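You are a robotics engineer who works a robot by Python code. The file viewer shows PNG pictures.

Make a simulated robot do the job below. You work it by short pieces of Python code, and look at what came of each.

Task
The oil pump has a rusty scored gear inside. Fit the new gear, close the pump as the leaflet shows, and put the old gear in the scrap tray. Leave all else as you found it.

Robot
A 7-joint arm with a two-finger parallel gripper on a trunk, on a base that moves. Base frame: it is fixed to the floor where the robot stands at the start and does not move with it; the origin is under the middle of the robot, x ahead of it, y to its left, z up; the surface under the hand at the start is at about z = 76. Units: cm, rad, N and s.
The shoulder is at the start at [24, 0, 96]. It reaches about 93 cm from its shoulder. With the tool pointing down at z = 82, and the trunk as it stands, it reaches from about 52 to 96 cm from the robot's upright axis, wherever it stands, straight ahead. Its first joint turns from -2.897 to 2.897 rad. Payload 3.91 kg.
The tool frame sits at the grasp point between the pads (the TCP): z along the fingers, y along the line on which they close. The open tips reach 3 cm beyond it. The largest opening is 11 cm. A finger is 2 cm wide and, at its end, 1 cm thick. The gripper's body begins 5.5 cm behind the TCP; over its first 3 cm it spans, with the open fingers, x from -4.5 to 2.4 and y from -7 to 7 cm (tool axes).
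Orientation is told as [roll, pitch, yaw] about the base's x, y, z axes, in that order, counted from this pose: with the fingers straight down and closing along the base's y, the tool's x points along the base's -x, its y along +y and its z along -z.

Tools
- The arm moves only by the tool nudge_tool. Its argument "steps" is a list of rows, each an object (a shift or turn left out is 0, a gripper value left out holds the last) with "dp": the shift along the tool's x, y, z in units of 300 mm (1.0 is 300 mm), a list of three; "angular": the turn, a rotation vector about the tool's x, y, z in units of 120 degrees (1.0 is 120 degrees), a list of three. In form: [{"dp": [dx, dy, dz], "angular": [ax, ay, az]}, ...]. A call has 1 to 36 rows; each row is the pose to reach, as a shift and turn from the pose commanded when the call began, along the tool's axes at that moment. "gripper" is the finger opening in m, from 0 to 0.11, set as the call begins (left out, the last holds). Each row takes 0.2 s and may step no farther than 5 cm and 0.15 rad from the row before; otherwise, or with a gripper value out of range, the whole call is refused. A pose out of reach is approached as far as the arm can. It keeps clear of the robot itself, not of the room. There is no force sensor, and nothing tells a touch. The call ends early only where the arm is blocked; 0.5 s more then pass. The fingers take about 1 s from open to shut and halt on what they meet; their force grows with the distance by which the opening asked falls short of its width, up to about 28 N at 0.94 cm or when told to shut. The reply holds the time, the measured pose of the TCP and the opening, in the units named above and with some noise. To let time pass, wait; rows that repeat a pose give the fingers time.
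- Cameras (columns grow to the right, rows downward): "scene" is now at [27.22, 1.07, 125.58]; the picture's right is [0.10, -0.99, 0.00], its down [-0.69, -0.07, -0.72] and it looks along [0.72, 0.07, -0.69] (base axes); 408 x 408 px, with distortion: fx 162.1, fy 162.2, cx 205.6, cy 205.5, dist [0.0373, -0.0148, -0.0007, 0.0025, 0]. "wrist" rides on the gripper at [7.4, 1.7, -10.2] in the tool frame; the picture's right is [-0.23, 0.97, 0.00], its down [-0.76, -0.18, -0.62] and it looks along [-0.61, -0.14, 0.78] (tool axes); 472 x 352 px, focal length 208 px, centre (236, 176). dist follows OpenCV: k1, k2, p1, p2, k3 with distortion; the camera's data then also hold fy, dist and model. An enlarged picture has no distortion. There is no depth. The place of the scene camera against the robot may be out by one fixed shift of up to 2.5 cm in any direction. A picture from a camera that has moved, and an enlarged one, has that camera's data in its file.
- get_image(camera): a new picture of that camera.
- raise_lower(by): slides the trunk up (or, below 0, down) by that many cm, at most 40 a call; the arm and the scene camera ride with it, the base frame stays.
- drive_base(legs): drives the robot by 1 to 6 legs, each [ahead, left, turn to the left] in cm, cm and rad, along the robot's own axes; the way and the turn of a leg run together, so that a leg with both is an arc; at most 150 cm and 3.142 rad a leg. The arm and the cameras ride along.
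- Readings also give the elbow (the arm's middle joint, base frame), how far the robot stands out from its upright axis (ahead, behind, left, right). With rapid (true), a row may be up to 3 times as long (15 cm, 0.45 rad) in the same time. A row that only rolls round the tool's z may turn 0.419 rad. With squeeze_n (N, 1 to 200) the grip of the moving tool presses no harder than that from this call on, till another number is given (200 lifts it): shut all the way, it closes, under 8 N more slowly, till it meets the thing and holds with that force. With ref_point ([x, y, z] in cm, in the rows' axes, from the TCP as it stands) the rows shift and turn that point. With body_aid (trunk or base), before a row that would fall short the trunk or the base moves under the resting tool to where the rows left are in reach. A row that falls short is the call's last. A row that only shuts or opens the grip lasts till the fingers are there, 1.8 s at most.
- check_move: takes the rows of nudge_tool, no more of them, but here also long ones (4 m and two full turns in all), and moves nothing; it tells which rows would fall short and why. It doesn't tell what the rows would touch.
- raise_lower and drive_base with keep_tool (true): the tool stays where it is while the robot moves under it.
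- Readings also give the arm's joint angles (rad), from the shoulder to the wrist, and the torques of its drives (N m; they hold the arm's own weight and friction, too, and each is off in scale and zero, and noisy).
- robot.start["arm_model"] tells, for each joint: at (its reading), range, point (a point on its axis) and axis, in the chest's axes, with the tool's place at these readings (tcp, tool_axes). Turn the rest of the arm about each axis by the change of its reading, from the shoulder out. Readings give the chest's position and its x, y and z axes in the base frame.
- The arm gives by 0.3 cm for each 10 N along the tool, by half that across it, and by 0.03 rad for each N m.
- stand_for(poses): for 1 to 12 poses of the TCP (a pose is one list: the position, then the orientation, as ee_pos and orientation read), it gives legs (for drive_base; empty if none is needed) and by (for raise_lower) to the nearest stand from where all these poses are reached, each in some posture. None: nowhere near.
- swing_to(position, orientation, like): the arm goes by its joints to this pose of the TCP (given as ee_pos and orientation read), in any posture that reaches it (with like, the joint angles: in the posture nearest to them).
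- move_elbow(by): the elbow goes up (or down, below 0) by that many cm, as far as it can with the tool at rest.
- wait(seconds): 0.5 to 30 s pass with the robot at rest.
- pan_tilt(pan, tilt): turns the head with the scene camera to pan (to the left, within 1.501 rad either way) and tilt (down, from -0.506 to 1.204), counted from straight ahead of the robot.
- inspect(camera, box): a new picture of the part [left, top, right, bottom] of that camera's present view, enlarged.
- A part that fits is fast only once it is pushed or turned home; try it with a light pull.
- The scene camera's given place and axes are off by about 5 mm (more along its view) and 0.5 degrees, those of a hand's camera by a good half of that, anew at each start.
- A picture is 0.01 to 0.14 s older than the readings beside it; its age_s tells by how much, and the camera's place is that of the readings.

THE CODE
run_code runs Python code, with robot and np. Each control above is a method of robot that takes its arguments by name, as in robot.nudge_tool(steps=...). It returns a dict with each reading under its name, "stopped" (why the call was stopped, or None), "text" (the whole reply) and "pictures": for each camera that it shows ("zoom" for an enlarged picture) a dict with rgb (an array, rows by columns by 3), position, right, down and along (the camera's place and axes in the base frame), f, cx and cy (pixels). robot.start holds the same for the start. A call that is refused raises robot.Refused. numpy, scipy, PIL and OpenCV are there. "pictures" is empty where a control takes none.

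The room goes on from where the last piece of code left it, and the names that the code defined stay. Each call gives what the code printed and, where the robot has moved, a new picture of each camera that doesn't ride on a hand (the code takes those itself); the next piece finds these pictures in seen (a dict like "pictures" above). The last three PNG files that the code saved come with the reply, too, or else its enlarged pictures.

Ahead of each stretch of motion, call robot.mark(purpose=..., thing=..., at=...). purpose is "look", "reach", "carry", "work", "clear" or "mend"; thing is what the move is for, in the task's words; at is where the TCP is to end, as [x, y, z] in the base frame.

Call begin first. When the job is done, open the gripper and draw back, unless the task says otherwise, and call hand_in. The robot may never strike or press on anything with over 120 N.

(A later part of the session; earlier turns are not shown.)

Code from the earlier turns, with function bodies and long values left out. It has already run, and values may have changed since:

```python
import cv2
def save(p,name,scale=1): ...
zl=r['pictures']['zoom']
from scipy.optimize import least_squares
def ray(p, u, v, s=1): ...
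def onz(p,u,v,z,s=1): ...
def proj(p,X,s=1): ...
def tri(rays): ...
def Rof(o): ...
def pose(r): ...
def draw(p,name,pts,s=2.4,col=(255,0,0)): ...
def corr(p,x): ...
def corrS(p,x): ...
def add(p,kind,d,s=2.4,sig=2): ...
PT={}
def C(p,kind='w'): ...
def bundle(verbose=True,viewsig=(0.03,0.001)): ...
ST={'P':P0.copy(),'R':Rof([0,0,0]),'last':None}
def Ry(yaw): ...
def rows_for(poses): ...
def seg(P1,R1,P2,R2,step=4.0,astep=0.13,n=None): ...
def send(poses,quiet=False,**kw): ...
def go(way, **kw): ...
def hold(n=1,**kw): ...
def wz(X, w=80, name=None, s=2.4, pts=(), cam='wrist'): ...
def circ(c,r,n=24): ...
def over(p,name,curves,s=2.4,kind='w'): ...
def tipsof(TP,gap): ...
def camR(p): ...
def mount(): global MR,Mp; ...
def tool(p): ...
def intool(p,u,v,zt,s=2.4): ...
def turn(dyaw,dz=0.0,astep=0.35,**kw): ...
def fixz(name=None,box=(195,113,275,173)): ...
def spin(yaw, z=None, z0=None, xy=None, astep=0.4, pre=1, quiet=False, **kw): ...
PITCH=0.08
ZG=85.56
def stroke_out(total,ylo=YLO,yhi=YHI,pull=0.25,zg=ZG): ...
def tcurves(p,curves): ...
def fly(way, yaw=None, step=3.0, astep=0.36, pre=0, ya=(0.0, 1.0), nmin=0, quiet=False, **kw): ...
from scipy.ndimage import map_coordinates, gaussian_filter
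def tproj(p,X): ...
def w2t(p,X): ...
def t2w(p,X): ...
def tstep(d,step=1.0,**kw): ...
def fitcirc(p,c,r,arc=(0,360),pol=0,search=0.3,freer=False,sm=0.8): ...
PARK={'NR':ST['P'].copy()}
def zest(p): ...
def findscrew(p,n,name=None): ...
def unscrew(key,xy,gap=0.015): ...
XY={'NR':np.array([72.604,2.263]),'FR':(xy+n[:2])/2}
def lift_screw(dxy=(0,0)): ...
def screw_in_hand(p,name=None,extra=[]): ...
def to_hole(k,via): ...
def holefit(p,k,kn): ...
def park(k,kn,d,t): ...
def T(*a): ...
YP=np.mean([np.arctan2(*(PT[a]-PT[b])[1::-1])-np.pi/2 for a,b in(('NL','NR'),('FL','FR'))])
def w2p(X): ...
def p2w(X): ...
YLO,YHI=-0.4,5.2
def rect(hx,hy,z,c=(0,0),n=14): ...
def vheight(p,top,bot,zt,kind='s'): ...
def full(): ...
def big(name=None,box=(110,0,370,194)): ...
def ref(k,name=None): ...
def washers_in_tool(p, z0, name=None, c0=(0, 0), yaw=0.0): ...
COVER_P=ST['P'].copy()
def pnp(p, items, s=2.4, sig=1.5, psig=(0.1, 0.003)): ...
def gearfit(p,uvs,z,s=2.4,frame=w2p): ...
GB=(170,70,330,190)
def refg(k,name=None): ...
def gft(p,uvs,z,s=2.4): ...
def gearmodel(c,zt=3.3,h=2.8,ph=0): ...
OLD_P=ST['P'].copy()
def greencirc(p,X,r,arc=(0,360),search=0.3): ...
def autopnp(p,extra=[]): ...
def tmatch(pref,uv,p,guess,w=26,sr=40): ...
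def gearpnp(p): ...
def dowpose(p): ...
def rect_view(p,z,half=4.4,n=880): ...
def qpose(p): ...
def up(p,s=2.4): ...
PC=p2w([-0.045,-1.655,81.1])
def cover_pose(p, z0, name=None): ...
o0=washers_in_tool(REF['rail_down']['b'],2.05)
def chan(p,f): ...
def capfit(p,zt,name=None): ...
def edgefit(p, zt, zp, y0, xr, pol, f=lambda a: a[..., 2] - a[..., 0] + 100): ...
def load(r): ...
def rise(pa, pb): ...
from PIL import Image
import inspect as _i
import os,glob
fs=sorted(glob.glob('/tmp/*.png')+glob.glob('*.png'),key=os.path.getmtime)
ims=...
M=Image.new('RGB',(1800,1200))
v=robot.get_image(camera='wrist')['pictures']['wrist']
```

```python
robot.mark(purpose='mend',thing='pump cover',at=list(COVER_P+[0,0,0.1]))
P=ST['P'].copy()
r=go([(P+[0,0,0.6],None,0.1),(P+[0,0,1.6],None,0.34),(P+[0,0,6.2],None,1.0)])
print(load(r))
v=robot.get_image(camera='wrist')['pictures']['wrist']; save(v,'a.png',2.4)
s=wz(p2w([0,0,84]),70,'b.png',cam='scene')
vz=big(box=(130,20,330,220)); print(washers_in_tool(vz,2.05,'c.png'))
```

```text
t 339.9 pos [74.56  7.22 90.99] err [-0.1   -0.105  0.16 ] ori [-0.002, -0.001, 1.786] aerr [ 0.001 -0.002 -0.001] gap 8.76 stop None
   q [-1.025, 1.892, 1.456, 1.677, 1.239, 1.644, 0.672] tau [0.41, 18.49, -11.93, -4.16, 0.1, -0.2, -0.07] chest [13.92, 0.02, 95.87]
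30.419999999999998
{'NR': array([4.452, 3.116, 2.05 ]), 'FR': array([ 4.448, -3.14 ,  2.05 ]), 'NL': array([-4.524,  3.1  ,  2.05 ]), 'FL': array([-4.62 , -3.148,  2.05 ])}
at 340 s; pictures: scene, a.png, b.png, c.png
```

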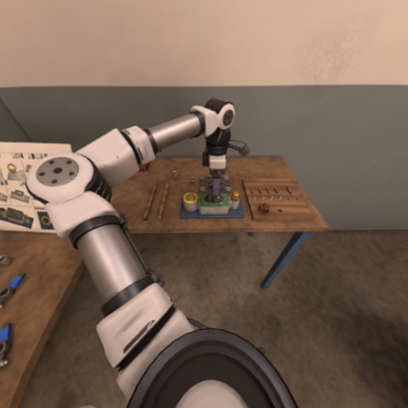

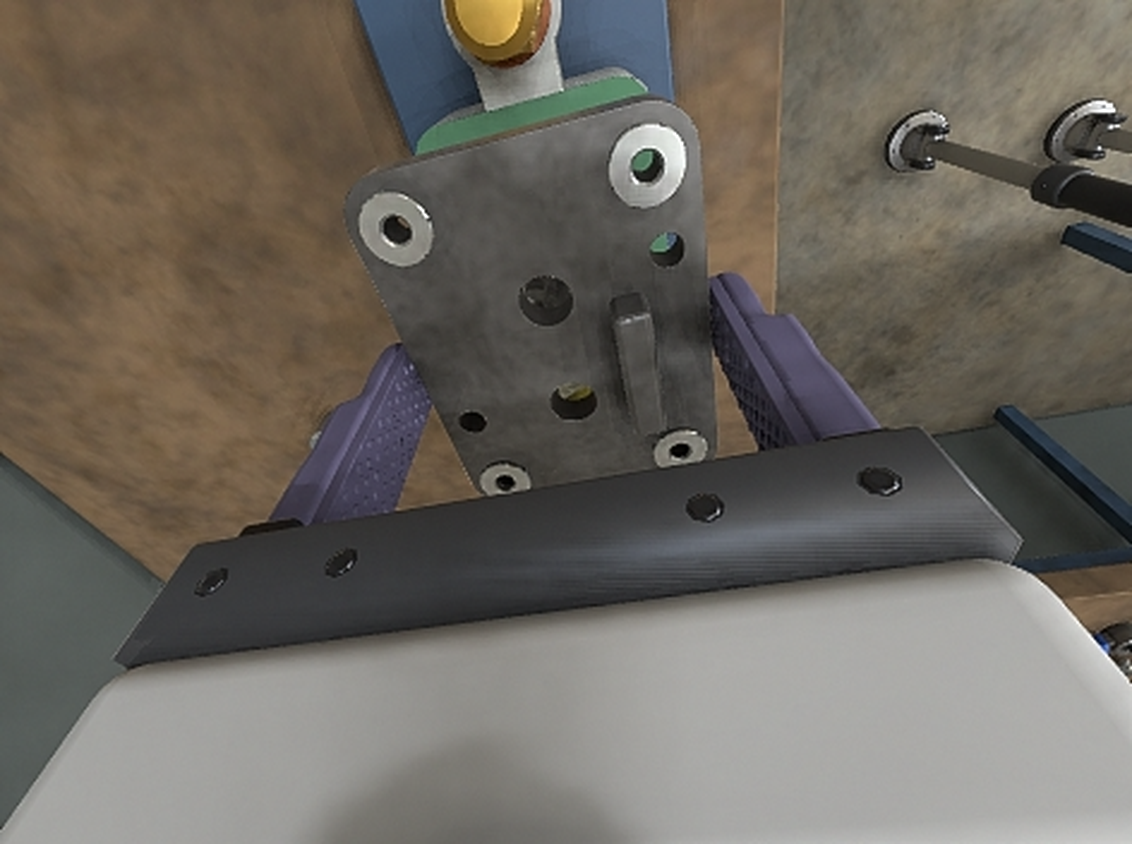

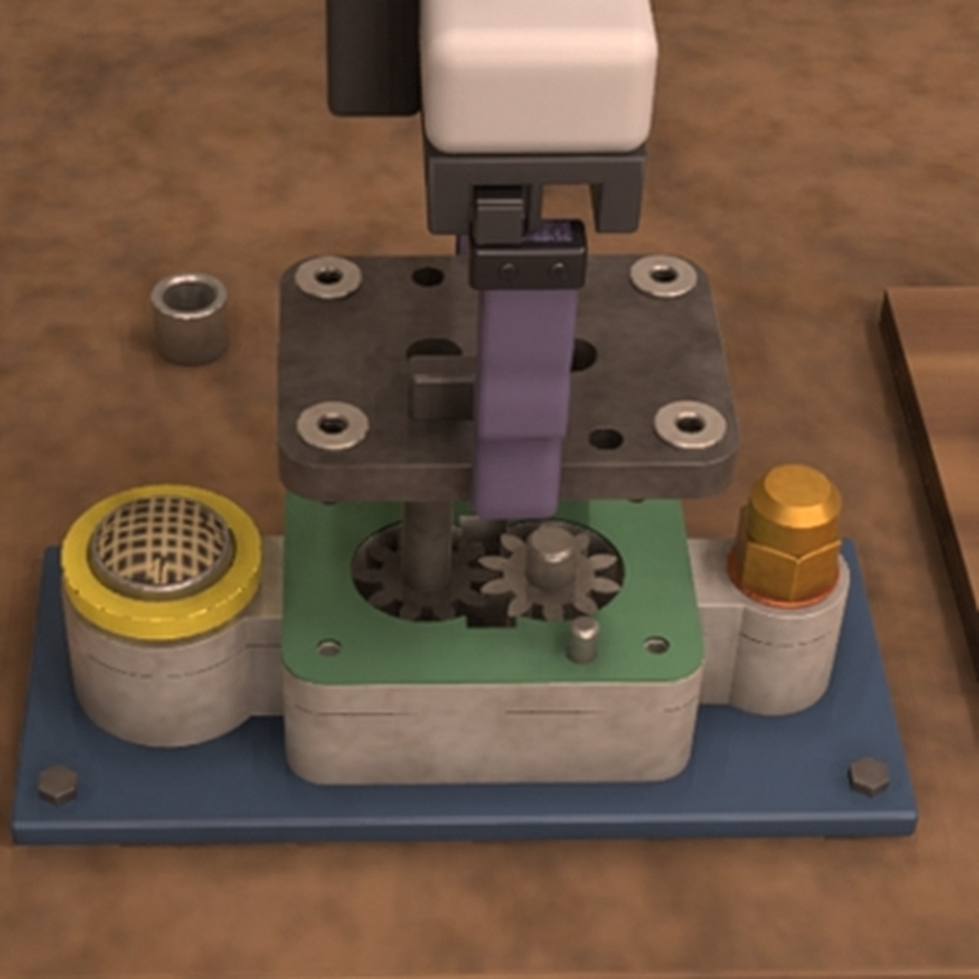

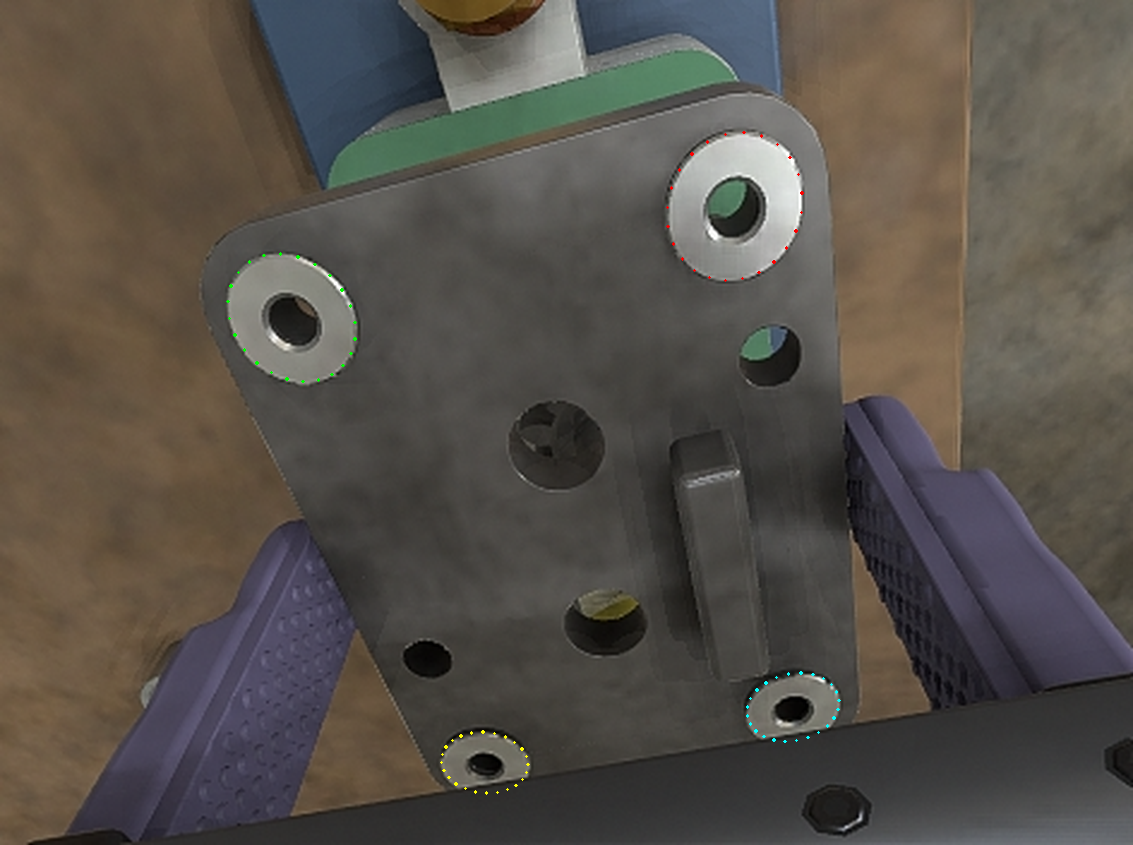

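```python
Pc=COVER_P.copy(); Pc[2]=80.2
r=fly([p2w([0,12,90.8]),p2w([0,22.5,86.5]),Pc+[0,0,1.2]],step=2.2)
r=go([(Pc+[0,0,0.4],None,0.4),(Pc,None,0.2)]); print(load(r))
vz=big(box=(130,20,330,220)); print(washers_in_tool(vz,2.05,'a.png'))
s=wz(p2w([0,23.9,79]),60,'b.png',cam='scene')
```

```text
t 344.0 pos [69.41 30.51 81.35] err [-0.125 -0.135 -0.05 ] ori [-0.002, -0.001, 1.786] aerr [ 0.001 -0.002 -0.001] gap 8.76 stop None
   q [-1.401, 1.714, 1.557, 1.606, 1.428, 1.578, 1.15] tau [0.2, 21.76, -13.15, -1.1, 0.09, 0.05, -0.16] chest [13.92, 0.04, 95.87]
t 344.9 pos [69.55 30.58 80.36] err [ 0.015 -0.065  0.16 ] ori [-0.002, 0.001, 1.786] aerr [-0.001 -0.002 -0.001] gap 8.76 stop None
   q [-1.401, 1.702, 1.569, 1.606, 1.438, 1.566, 1.15] tau [-0.27, 17.79, -9.35, -0.99, 0.35, -0.93, -0.2] chest [13.88, 0.02, 95.89]
27.14
{'NR': array([4.448, 3.116, 2.05 ]), 'FR': array([ 4.448, -3.144,  2.05 ]), 'NL': array([-4.524,  3.1  ,  2.05 ]), 'FL': array([-4.62 , -3.144,  2.05 ])}
at 345 s; pictures: scene, a.png, b.png
```

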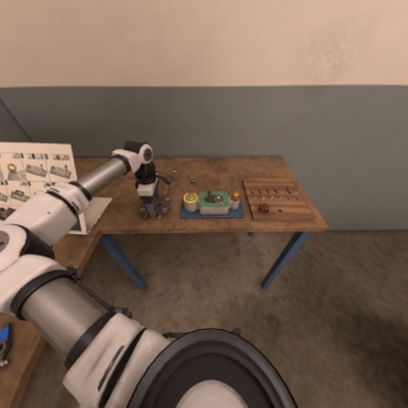

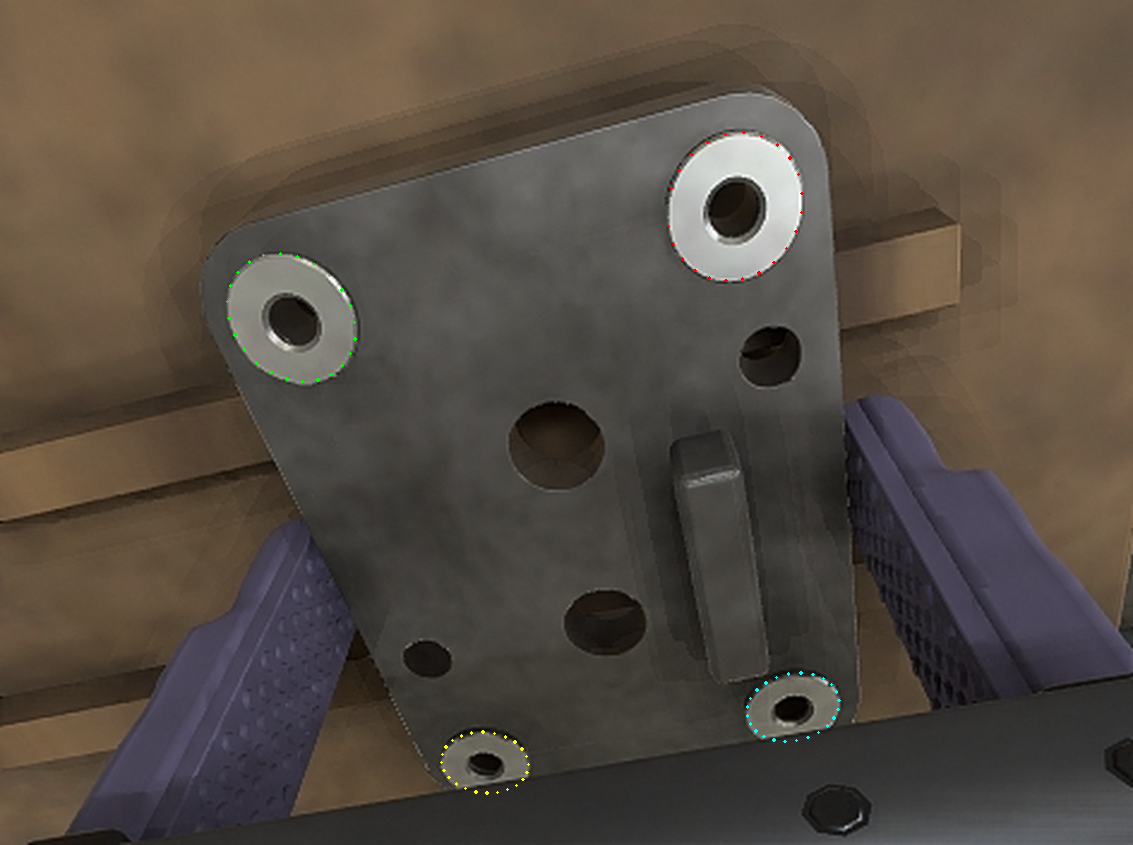

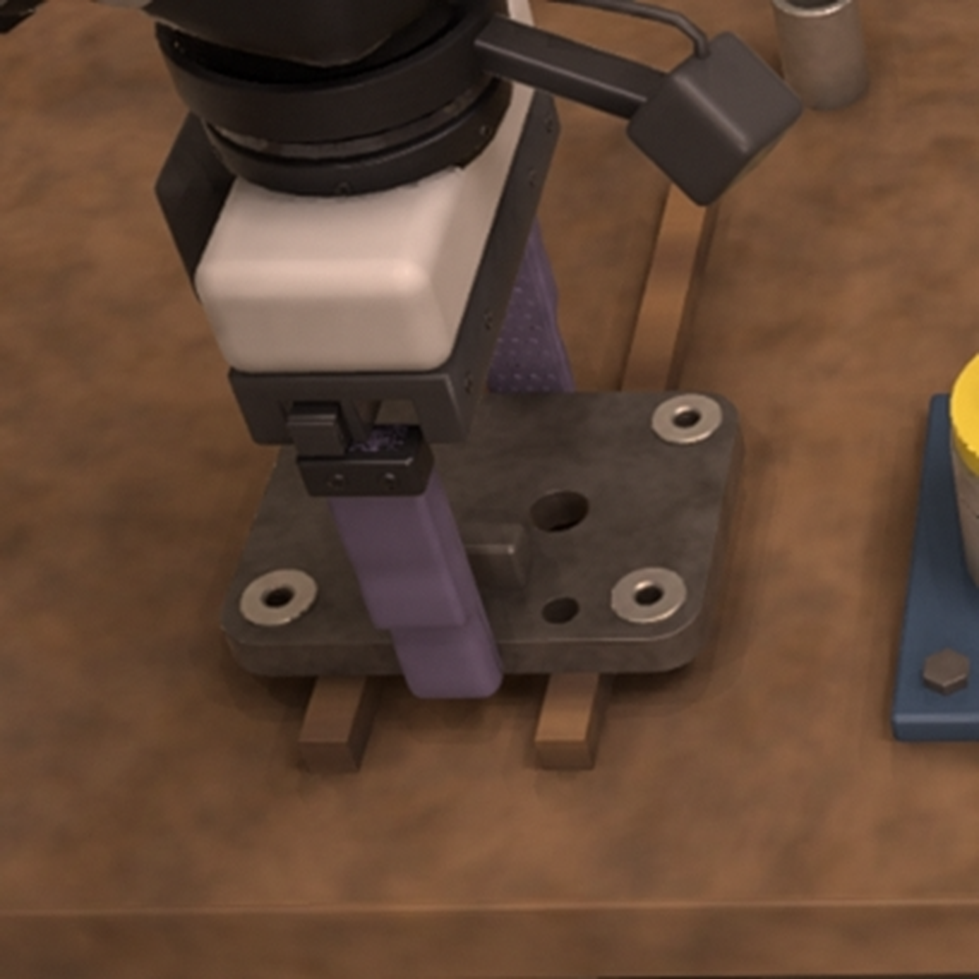

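```python
COVER_P2=ST['P'].copy()
robot.mark(purpose='clear',thing='pump cover',at=list(COVER_P2+[0,0,4.2]))
P=ST['P'].copy()
r=send([(P,ST['R'])]+[(P+[0,0,h],ST['R']) for h in (0.8,2.4,4.4)],gripper=0.102)
GP=np.array([74.95,5.66,84.45])
robot.mark(purpose='mend',thing='new gear',at=list(GP))
r=fly([p2w([0,17,90.8]),p2w([0,3,92]),[GP[0],GP[1],90.0],[GP[0],GP[1],86.0]],YP,ya=(0.05,0.75),gripper=0.022)
vz=big('a.png',GB)
s=wz(p2w([0,0,83]),45,'b.png',cam='scene')
g=w2t(vz,PT['idler']); g[2]=zest(vz)-82.25
c=fitcirc(vz,g,0.6,search=0.35,freer=True); print(g,c); over(vz,'c.png',tcurves(vz,[circ(c[0],c[1]),circ([0.03,-0.02,c[0][2]],0.7)]))
```

```text
t 346.6 pos [69.33 30.55 84.7 ] err [-0.205 -0.095  0.1  ] ori [0.0, 0.004, 1.785] aerr [-0.004 -0.001 -0.002] gap 10.15 stop None
   q [-1.401, 1.756, 1.515, 1.59, 1.382, 1.62, 1.159] tau [0.88, 18.06, -9.28, -2.24, 0.05, 0.01, -0.02] chest [13.88, 0.02, 95.88]
t 350.2 pos [74.8   5.77 85.94] err [-0.15  0.11 -0.06] ori [0.003, -0.001, 0.219] aerr [ 0.003 -0.     0.003] gap 2.24 stop None
   q [-0.986, 1.73, 1.436, 1.724, 1.396, 1.679, 2.166] tau [-0.04, 16.34, -9.41, -1.39, 0.05, -0.17, -0.02] chest [13.87, 0.02, 95.88]
[-0.117 -0.152  3.745] (array([-0.067, -0.11 ,  3.745]), np.float64(0.588), np.float64(0.298))
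at 350 s; pictures: scene, a.png, b.png, c.png
```

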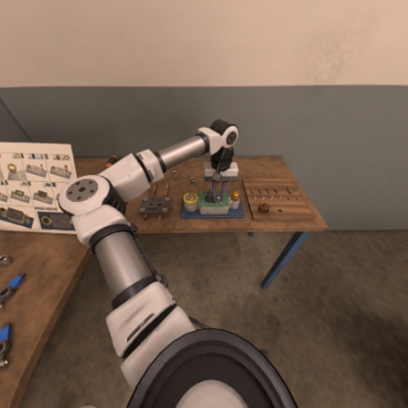

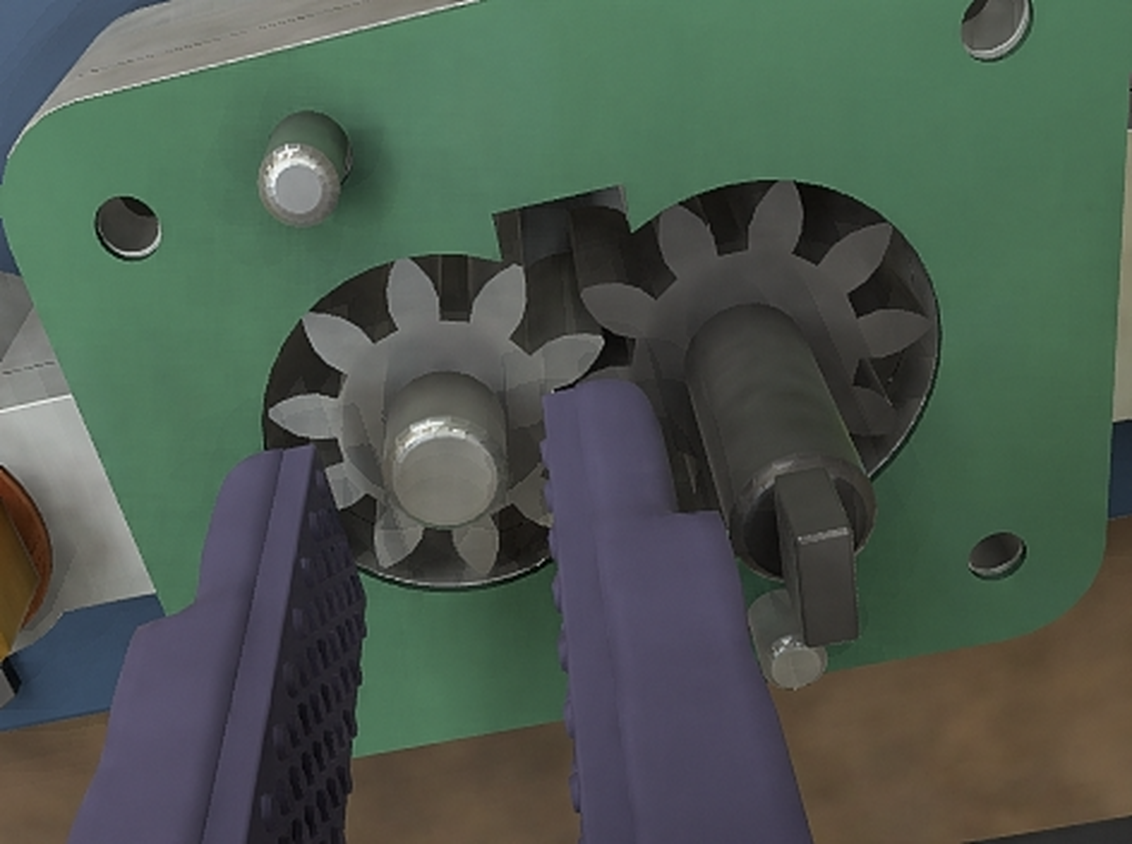

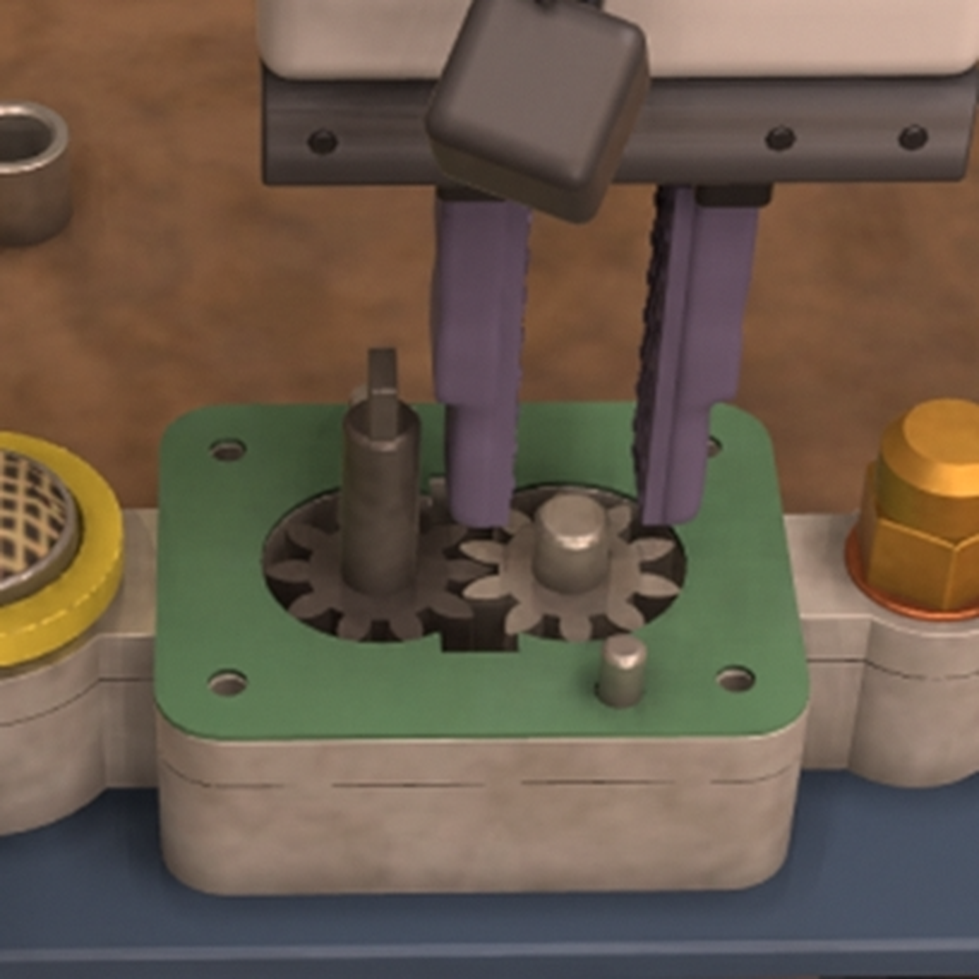

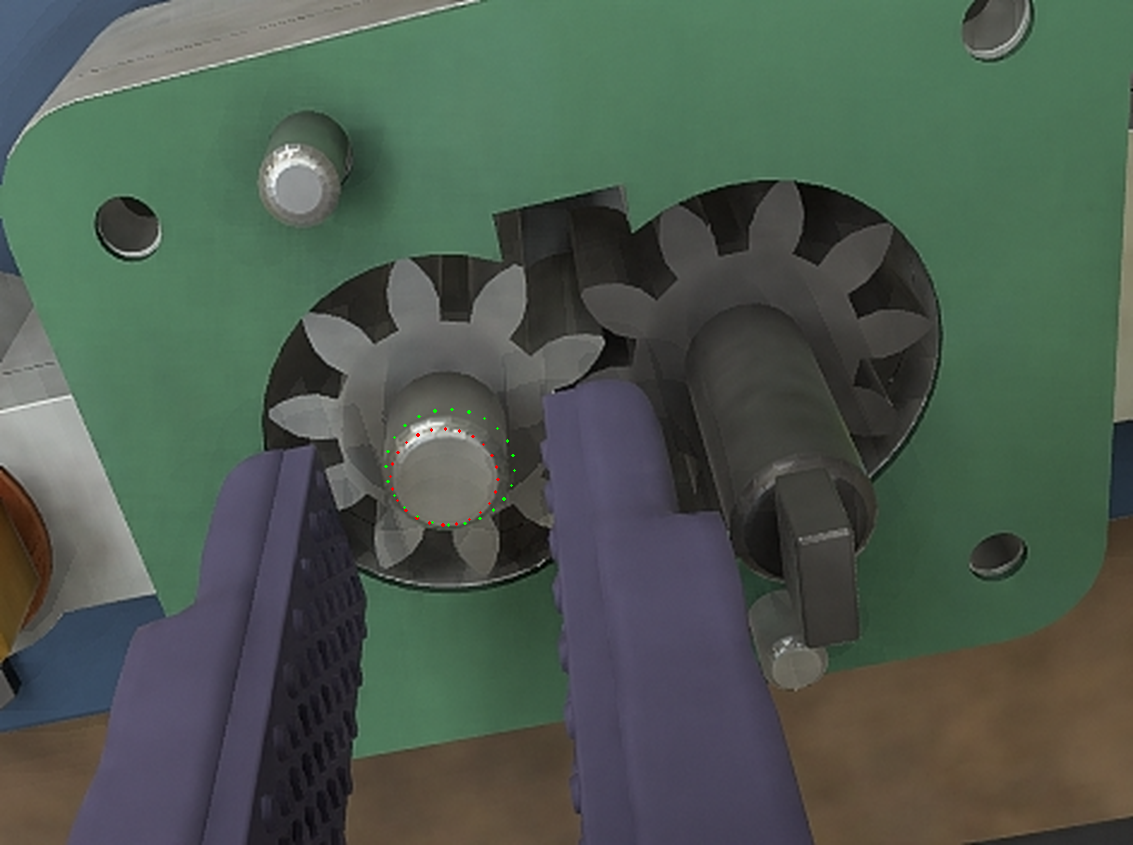

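```python
def subm(pa,pb,uv,w=30,sr=25):
    A=cv2.resize(np.asarray(pa['rgb']).astype(np.uint8),None,fx=2.4,fy=2.4,interpolation=cv2.INTER_CUBIC); B=cv2.resize(np.asarray(pb['rgb']).astype(np.uint8),None,fx=2.4,fy=2.4,interpolation=cv2.INTER_CUBIC)
    u,v=map(int,uv); T=A[v-w:v+w,u-w:u+w]; S=B[max(v-w-sr,0):v+w+sr,max(u-w-sr,0):u+w+sr]; ox=u-w-max(u-w-sr,0); oy=v-w-max(v-w-sr,0)
    R_=cv2.matchTemplate(S,T,cv2.TM_CCOEFF_NORMED); _,m,_,(x,y)=cv2.minMaxLoc(R_)
    def par(a,b,c): d=a-2*b+c; return 0.5*(a-c)/d if d<0 else 0
    dx=par(*R_[y,x-1:x+2]) if 0<x<R_.shape[1]-1 else 0; dy=par(*R_[y-1:y+2,x]) if 0<y<R_.shape[0]-1 else 0
    return np.round([x+dx-ox,y+dy-oy,m],2)
d=ST['R']@np.array([-0.04,-0.05,0]); GP=np.array([74.95+d[0],5.66+d[1],84.45])
r=go([(GP,None,0.8)])
r=hold(1,gripper=0.0); print(load(r)); g0=big('a.png',GB); L0=[load(robot.wait(seconds=0.5))] if False else None
print(r['finger_gap'])
```

```text
t 351.1 pos [74.95  5.58 84.45] err [-0.05 -0.04  0.  ] ori [0.002, -0.001, 0.219] aerr [ 0.002 -0.001  0.003] gap 2.24 stop None
   q [-0.986, 1.709, 1.459, 1.735, 1.417, 1.658, 2.161] tau [-0.22, 17.48, -8.73, -1.55, 0.02, 0.02, -0.04] chest [13.87, 0.02, 95.88]
t 352.2 pos [74.94  5.6  84.48] err [-0.06 -0.02  0.03] ori [0.002, -0.001, 0.219] aerr [ 0.002 -0.001  0.003] gap 1.31 stop None
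   q [-0.986, 1.71, 1.457, 1.735, 1.417, 1.658, 2.161] tau [0.29, 17.13, -9.14, -1.11, -0.02, -0.14, -0.16] chest [13.87, 0.02, 95.88]
26.27
1.31
at 352 s; pictures: scene, a.png
```

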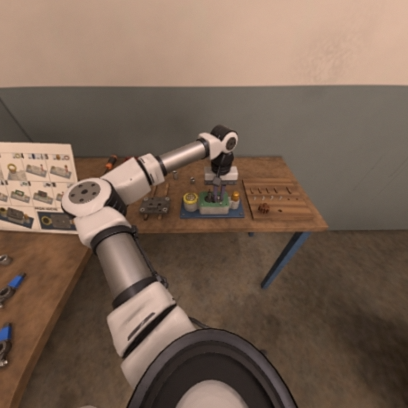

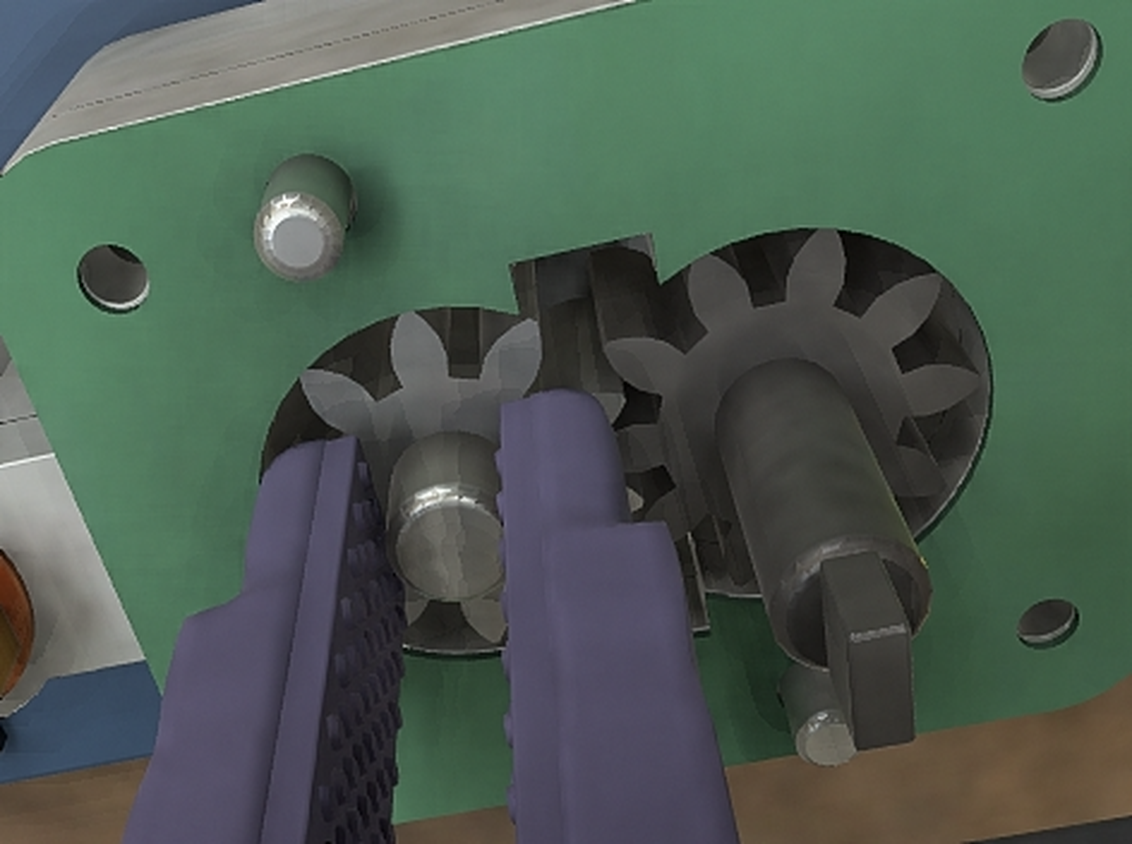

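```python
FE={'dowel':(300,238),'hole':(115,278),'notch':(640,255),'drv':(815,285),'tooth':(420,365),'stub':(450,520),'tang':(875,635)}
def cmp(a,b): 
    for k,uv in FE.items(): print('  ',k,subm(a,b,uv,w=26))
r=go([(GP+[0,0,0.16],None,0.08)]); print(load(r)); g1=big('a.png',GB); cmp(g0,g1)
```

```text
t 353.0 pos [75.    5.6  84.49] err [ 0.   -0.02 -0.12] ori [0.0, 0.001, 0.218] aerr [-0.     0.001  0.002] gap 1.31 stop None
   q [-0.984, 1.71, 1.459, 1.73, 1.414, 1.662, 2.164] tau [0.66, 18.04, -10.5, -1.8, 0.4, -0.65, -0.1] chest [13.87, 0.02, 95.88]
28.54
   dowel [-1.51 -5.67  0.98]
   hole [-1.23 -4.17  0.95]
   notch [-1.03 -4.41  0.97]
   drv [-0.79 -5.14  0.96]
   tooth [-0.04  0.03  0.99]
   stub [-0.02  0.02  1.  ]
   tang [-1.14 -7.18  0.93]
at 353 s; pictures: scene, a.png
```

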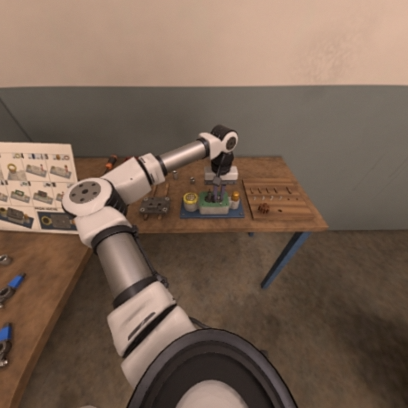

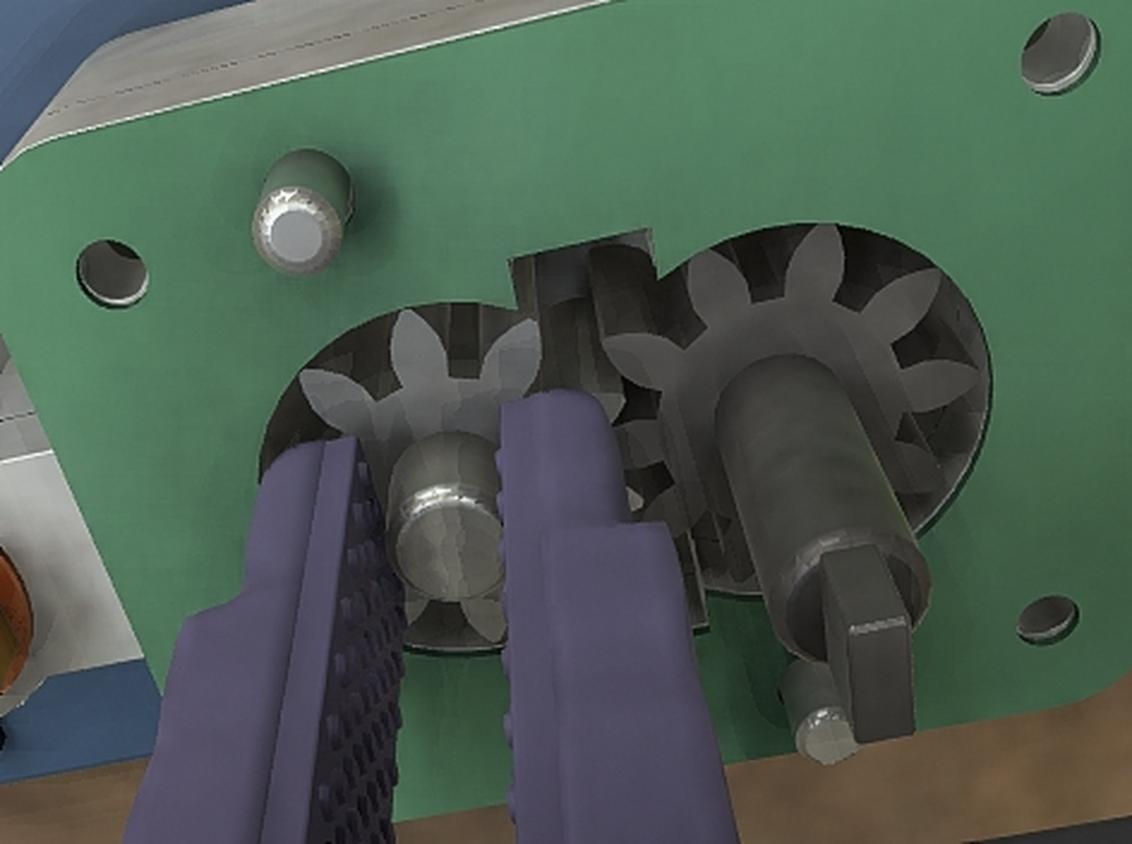

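```python
r=go([(GP+[0,0,0.6],None,0.22),(GP+[0,0,4.4],None,0.8)]); print(load(r)); g2=big('a.png',GB); 
print(subm(g0,g2,FE['tooth']),subm(g0,g2,FE['stub']))
s=wz(p2w([0,0,83]),45,'b.png',cam='scene')
def shift_fit(a,b,guess):
    # tool shift between two GB pictures from fixed features of the housing
    F=[((300,238),2.25),((115,278),3.35),((640,255),3.35),((1060,60),3.35),((1047,622),3.35)]
    X=[intool(a,u,v,z) for (u,v),z in F]; return X
print(qpose(g2) if False else '')
```

```text
t 354.9 pos [75.    5.43 88.82] err [ 0.   -0.19 -0.03] ori [0.001, -0.002, 0.218] aerr [ 0.001 -0.002  0.002] gap 1.31 stop None
   q [-0.974, 1.765, 1.4, 1.693, 1.358, 1.714, 2.173] tau [-0.37, 17.58, -9.42, -2.15, 0.16, -0.16, -0.09] chest [13.88, 0.02, 95.88]
27.0
[-0.73 -0.37  0.92] [0.22 0.34 0.98]
at 355 s; pictures: scene, a.png, b.png
```

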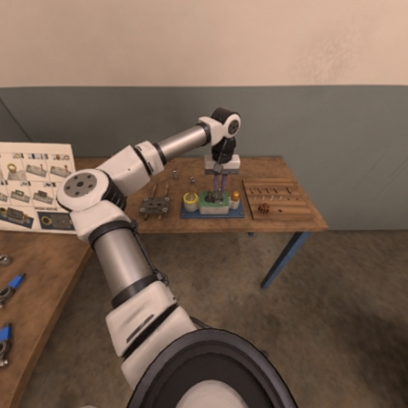

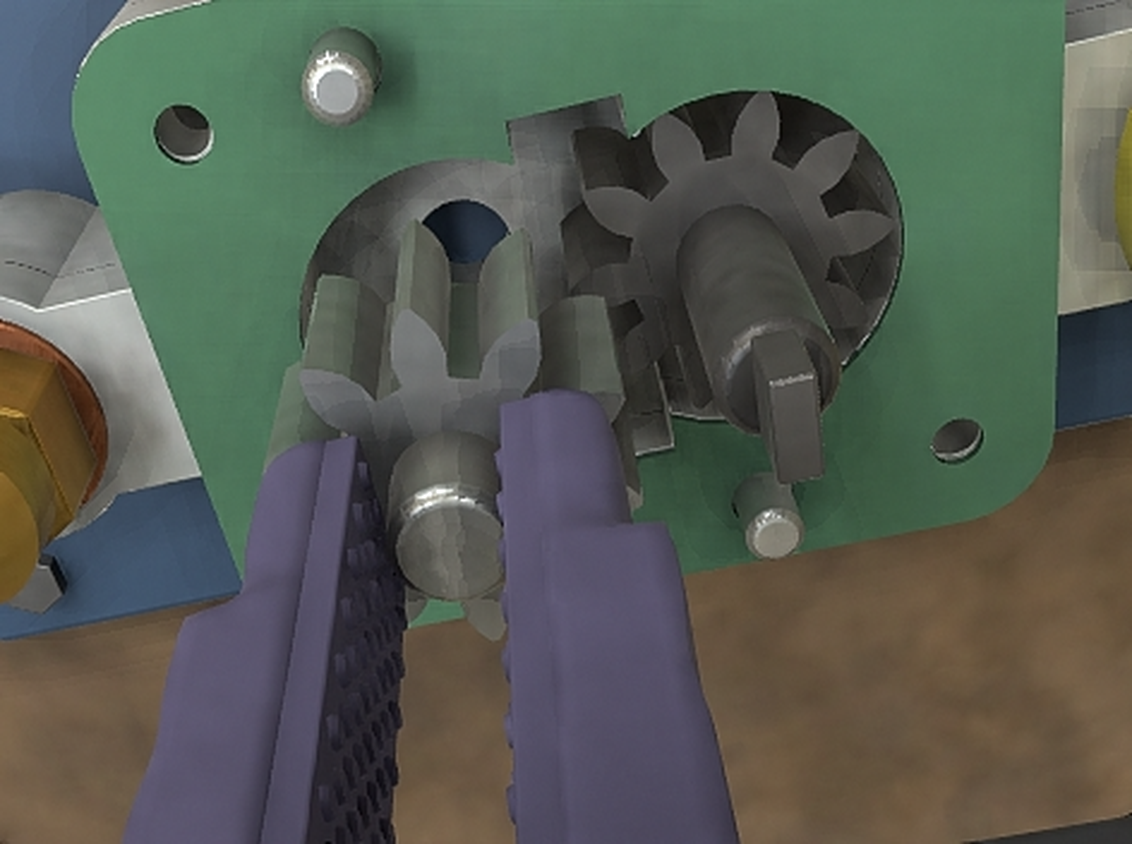

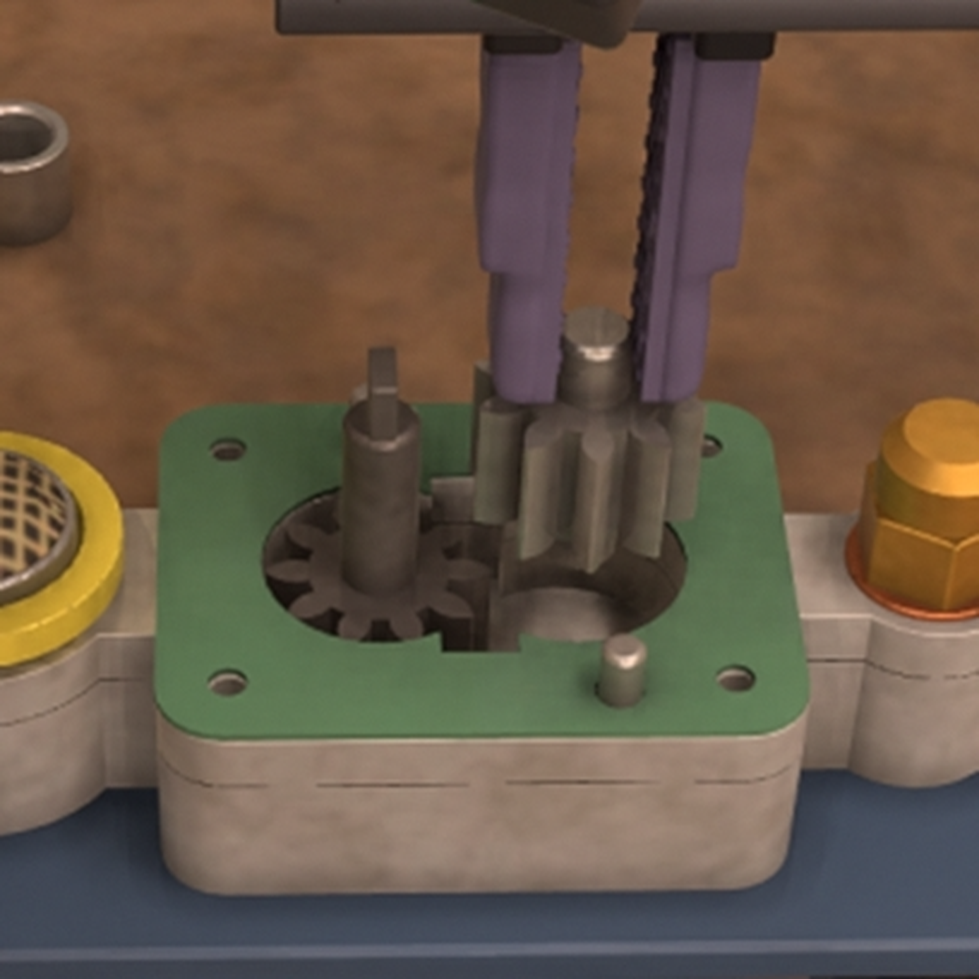

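```python
def green(p):
    a=np.asarray(p['rgb'],float); return gaussian_filter(np.clip((a[...,1]-(a[...,0]+a[...,2])/2)/(a.mean(2)+20)/0.25,0,1),1.0)
def tsamp(p,img,X):
    P,R=tool(p); q=C(p); d=(X@R.T+P)-q['position']; zc=d@q['along']
    u=q['cx']+q['f']*(d@q['right'])/zc; v=q['cy']+q['f']*(d@q['down'])/zc
    return map_coordinates(img,[v,u],order=1,mode='nearest'),(u>1)&(v>1)&(u<img.shape[1]-2)&(v<img.shape[0]-2)
def gshift(ref,p,dz0,z0=3.37,cs=((115,278),(1060,60),(1047,622),(640,245),(940,270)),rad=0.55):
    A,B=green(ref),green(p); gx=np.arange(-rad,rad,0.03); G=np.array([(i,j,0) for i in gx for j in gx])
    X=np.vstack([intool(ref,u,v,z0)+G for u,v in cs]); a,oka=tsamp(ref,A,X)
    def res(x):
        c,s_=np.cos(x[3]),np.sin(x[3]); Y=np.c_[c*X[:,0]-s_*X[:,1]+x[0],s_*X[:,0]+c*X[:,1]+x[1],X[:,2]+x[2]]
        b,ok=tsamp(p,B,Y); return (a-b)*(ok&oka)
    best=None
    for ox in (-0.15,0,0.15):
        for oy in (-0.15,0,0.15):
            s_=least_squares(res,[ox,oy,dz0,0],x_scale=[0.1,0.1,0.1,0.02],diff_step=None)
            if best is None or s_.cost<best.cost: best=s_
    return np.round(best.x,3),round(best.cost,1)
print('g1',gshift(g0,g1,0)); print('g2',gshift(g0,g2,4.4))
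r=go([(GP+[0,0.0,3.1],None,0.7)]); g3=big('a.png',GB); print('g3',gshift(g0,g3,3.1))
```

```text
g1 (array([ 0.043, -0.003,  0.012, -0.   ]), np.float64(1.4))
g2 (array([ 0.117,  0.082,  4.259, -0.   ]), np.float64(3.2))
t 355.7 pos [75.11  5.61 87.64] err [ 0.11 -0.01  0.09] ori [0.001, -0.002, 0.218] aerr [ 0.001 -0.002  0.002] gap 1.31 stop None
   q [-0.977, 1.749, 1.415, 1.703, 1.374, 1.698, 2.171] tau [0.43, 17.09, -9.42, -2.01, 0.21, -0.07, -0.08] chest [13.89, 0.02, 95.88]
g3 (array([ 0.16 ,  0.069,  3.051, -0.   ]), np.float64(2.0))
at 356 s; pictures: scene, a.png
```

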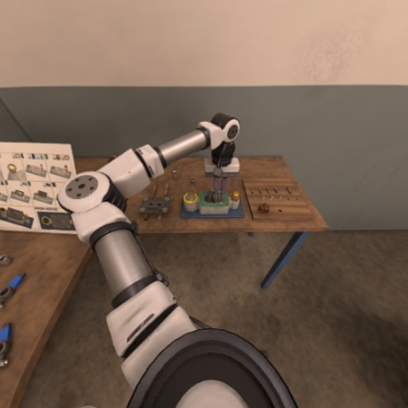

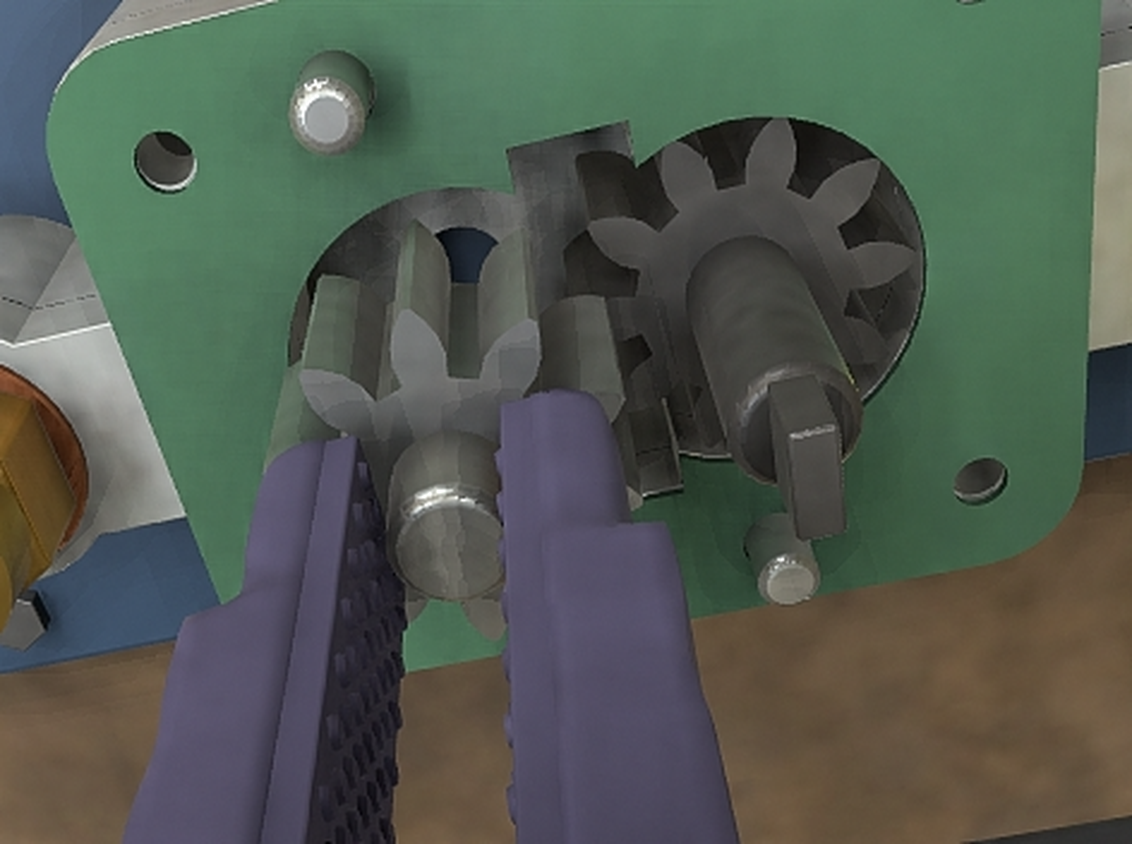

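```python
r=tstep([0.125,0.06,0.15],0.3); g4=big(None,GB); e,cst=gshift(g0,g4,2.9); print('g4',e,cst)
if np.hypot(e[0]-0.02,e[1])<0.09:
    P=ST['P']+ST['R']@np.array([0.7*(e[0]-0.02),0.7*e[1],0]); 
    r=go([([P[0],P[1],86.8],None,0.25),([P[0],P[1],85.9],None,0.45)]); print(load(r)); g5=big('a.png',GB); print('g5',gshift(g0,g5,1.45),subm(g0,g5,FE['stub']))
```

```text
t 356.1 pos [74.94  5.52 87.35] err [ 0.075 -0.132 -0.05 ] ori [0.001, -0.002, 0.218] aerr [ 0.001 -0.002  0.002] gap 1.31 stop None
   q [-0.981, 1.747, 1.417, 1.71, 1.377, 1.695, 2.169] tau [0.19, 17.22, -9.73, -1.51, 0.14, -0.16, -0.02] chest [13.88, 0.02, 95.88]
g4 [ 0.061 -0.045  2.859  0.   ] 1.6
t 357.4 pos [74.94  5.67 85.89] err [ 0.096  0.055 -0.01 ] ori [0.003, -0.002, 0.218] aerr [ 0.003 -0.001  0.002] gap 1.31 stop None
   q [-0.984, 1.728, 1.438, 1.724, 1.396, 1.677, 2.166] tau [-0.06, 17.16, -10.18, -2.01, 0.12, -0.21, -0.04] chest [13.89, 0.02, 95.88]
27.34
g5 (array([ 0.038, -0.068,  1.384, -0.   ]), np.float64(1.4)) [0.2  0.38 0.98]
at 357 s; pictures: scene, a.png
```

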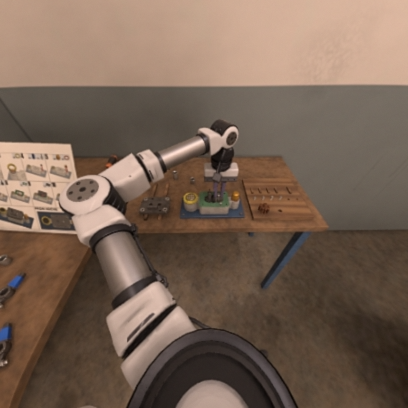

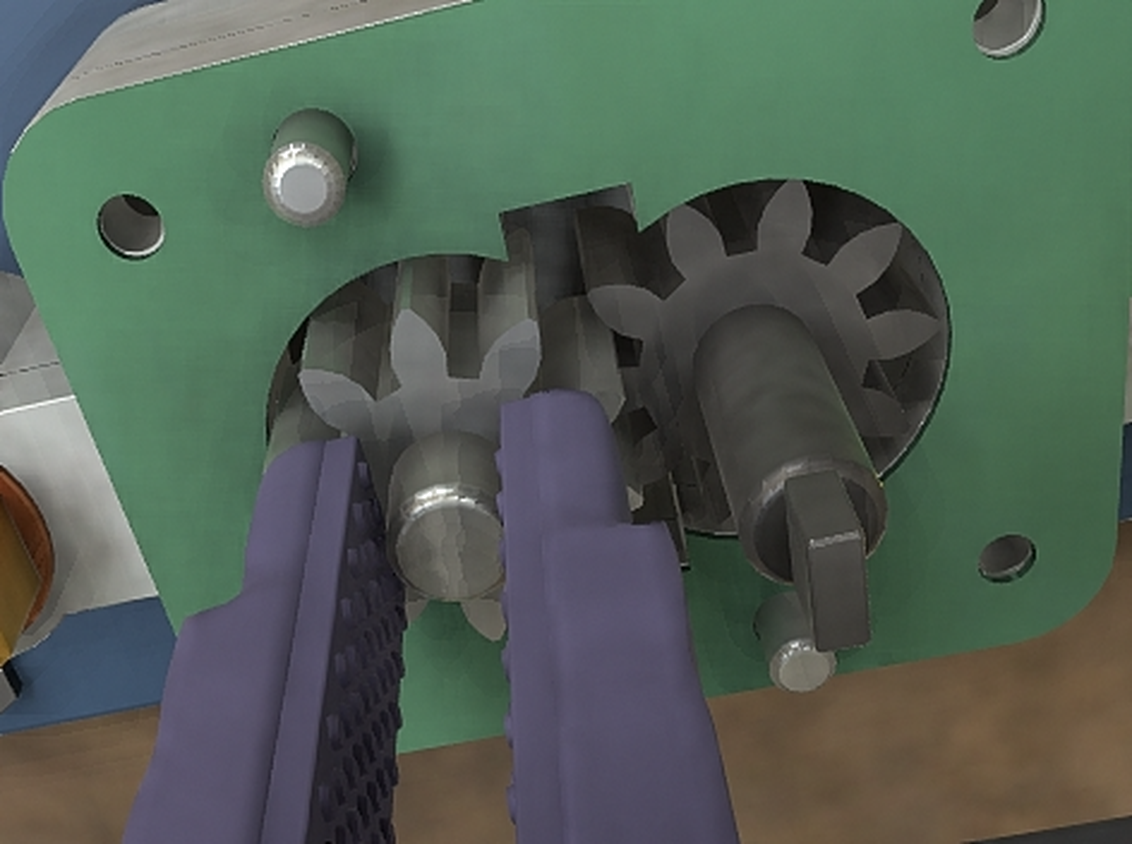

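```python
P=ST['P']+ST['R']@np.array([0.015,-0.05,0])
r=go([([P[0],P[1],84.6],None,0.33),([P[0],P[1],83.7],None,0.23),([P[0],P[1],83.7],None,1)]); print(load(r)); g6=big('a.png',GB); print('g6',gshift(g0,g6,0),subm(g0,g6,FE['stub']),subm(g0,g6,FE['tooth']))
```

```text
t 359.3 pos [74.86  5.56 84.48] err [ 0.02  -0.003  0.78 ] ori [-0.001, -0.009, 0.218] aerr [ 0.001 -0.009  0.002] gap 1.31 stop None
   q [-0.99, 1.709, 1.459, 1.74, 1.422, 1.653, 2.159] tau [0.89, 10.61, -1.57, -0.19, -0.38, 0.06, -0.13] chest [13.97, -0.09, 95.92]
12.18
g6 (array([ 0.002, -0.028, -0.011, -0.001]), np.float64(2.7)) [-0.15  0.76  0.98] [-2.17  0.91  0.98]
at 359 s; pictures: scene, a.png
```

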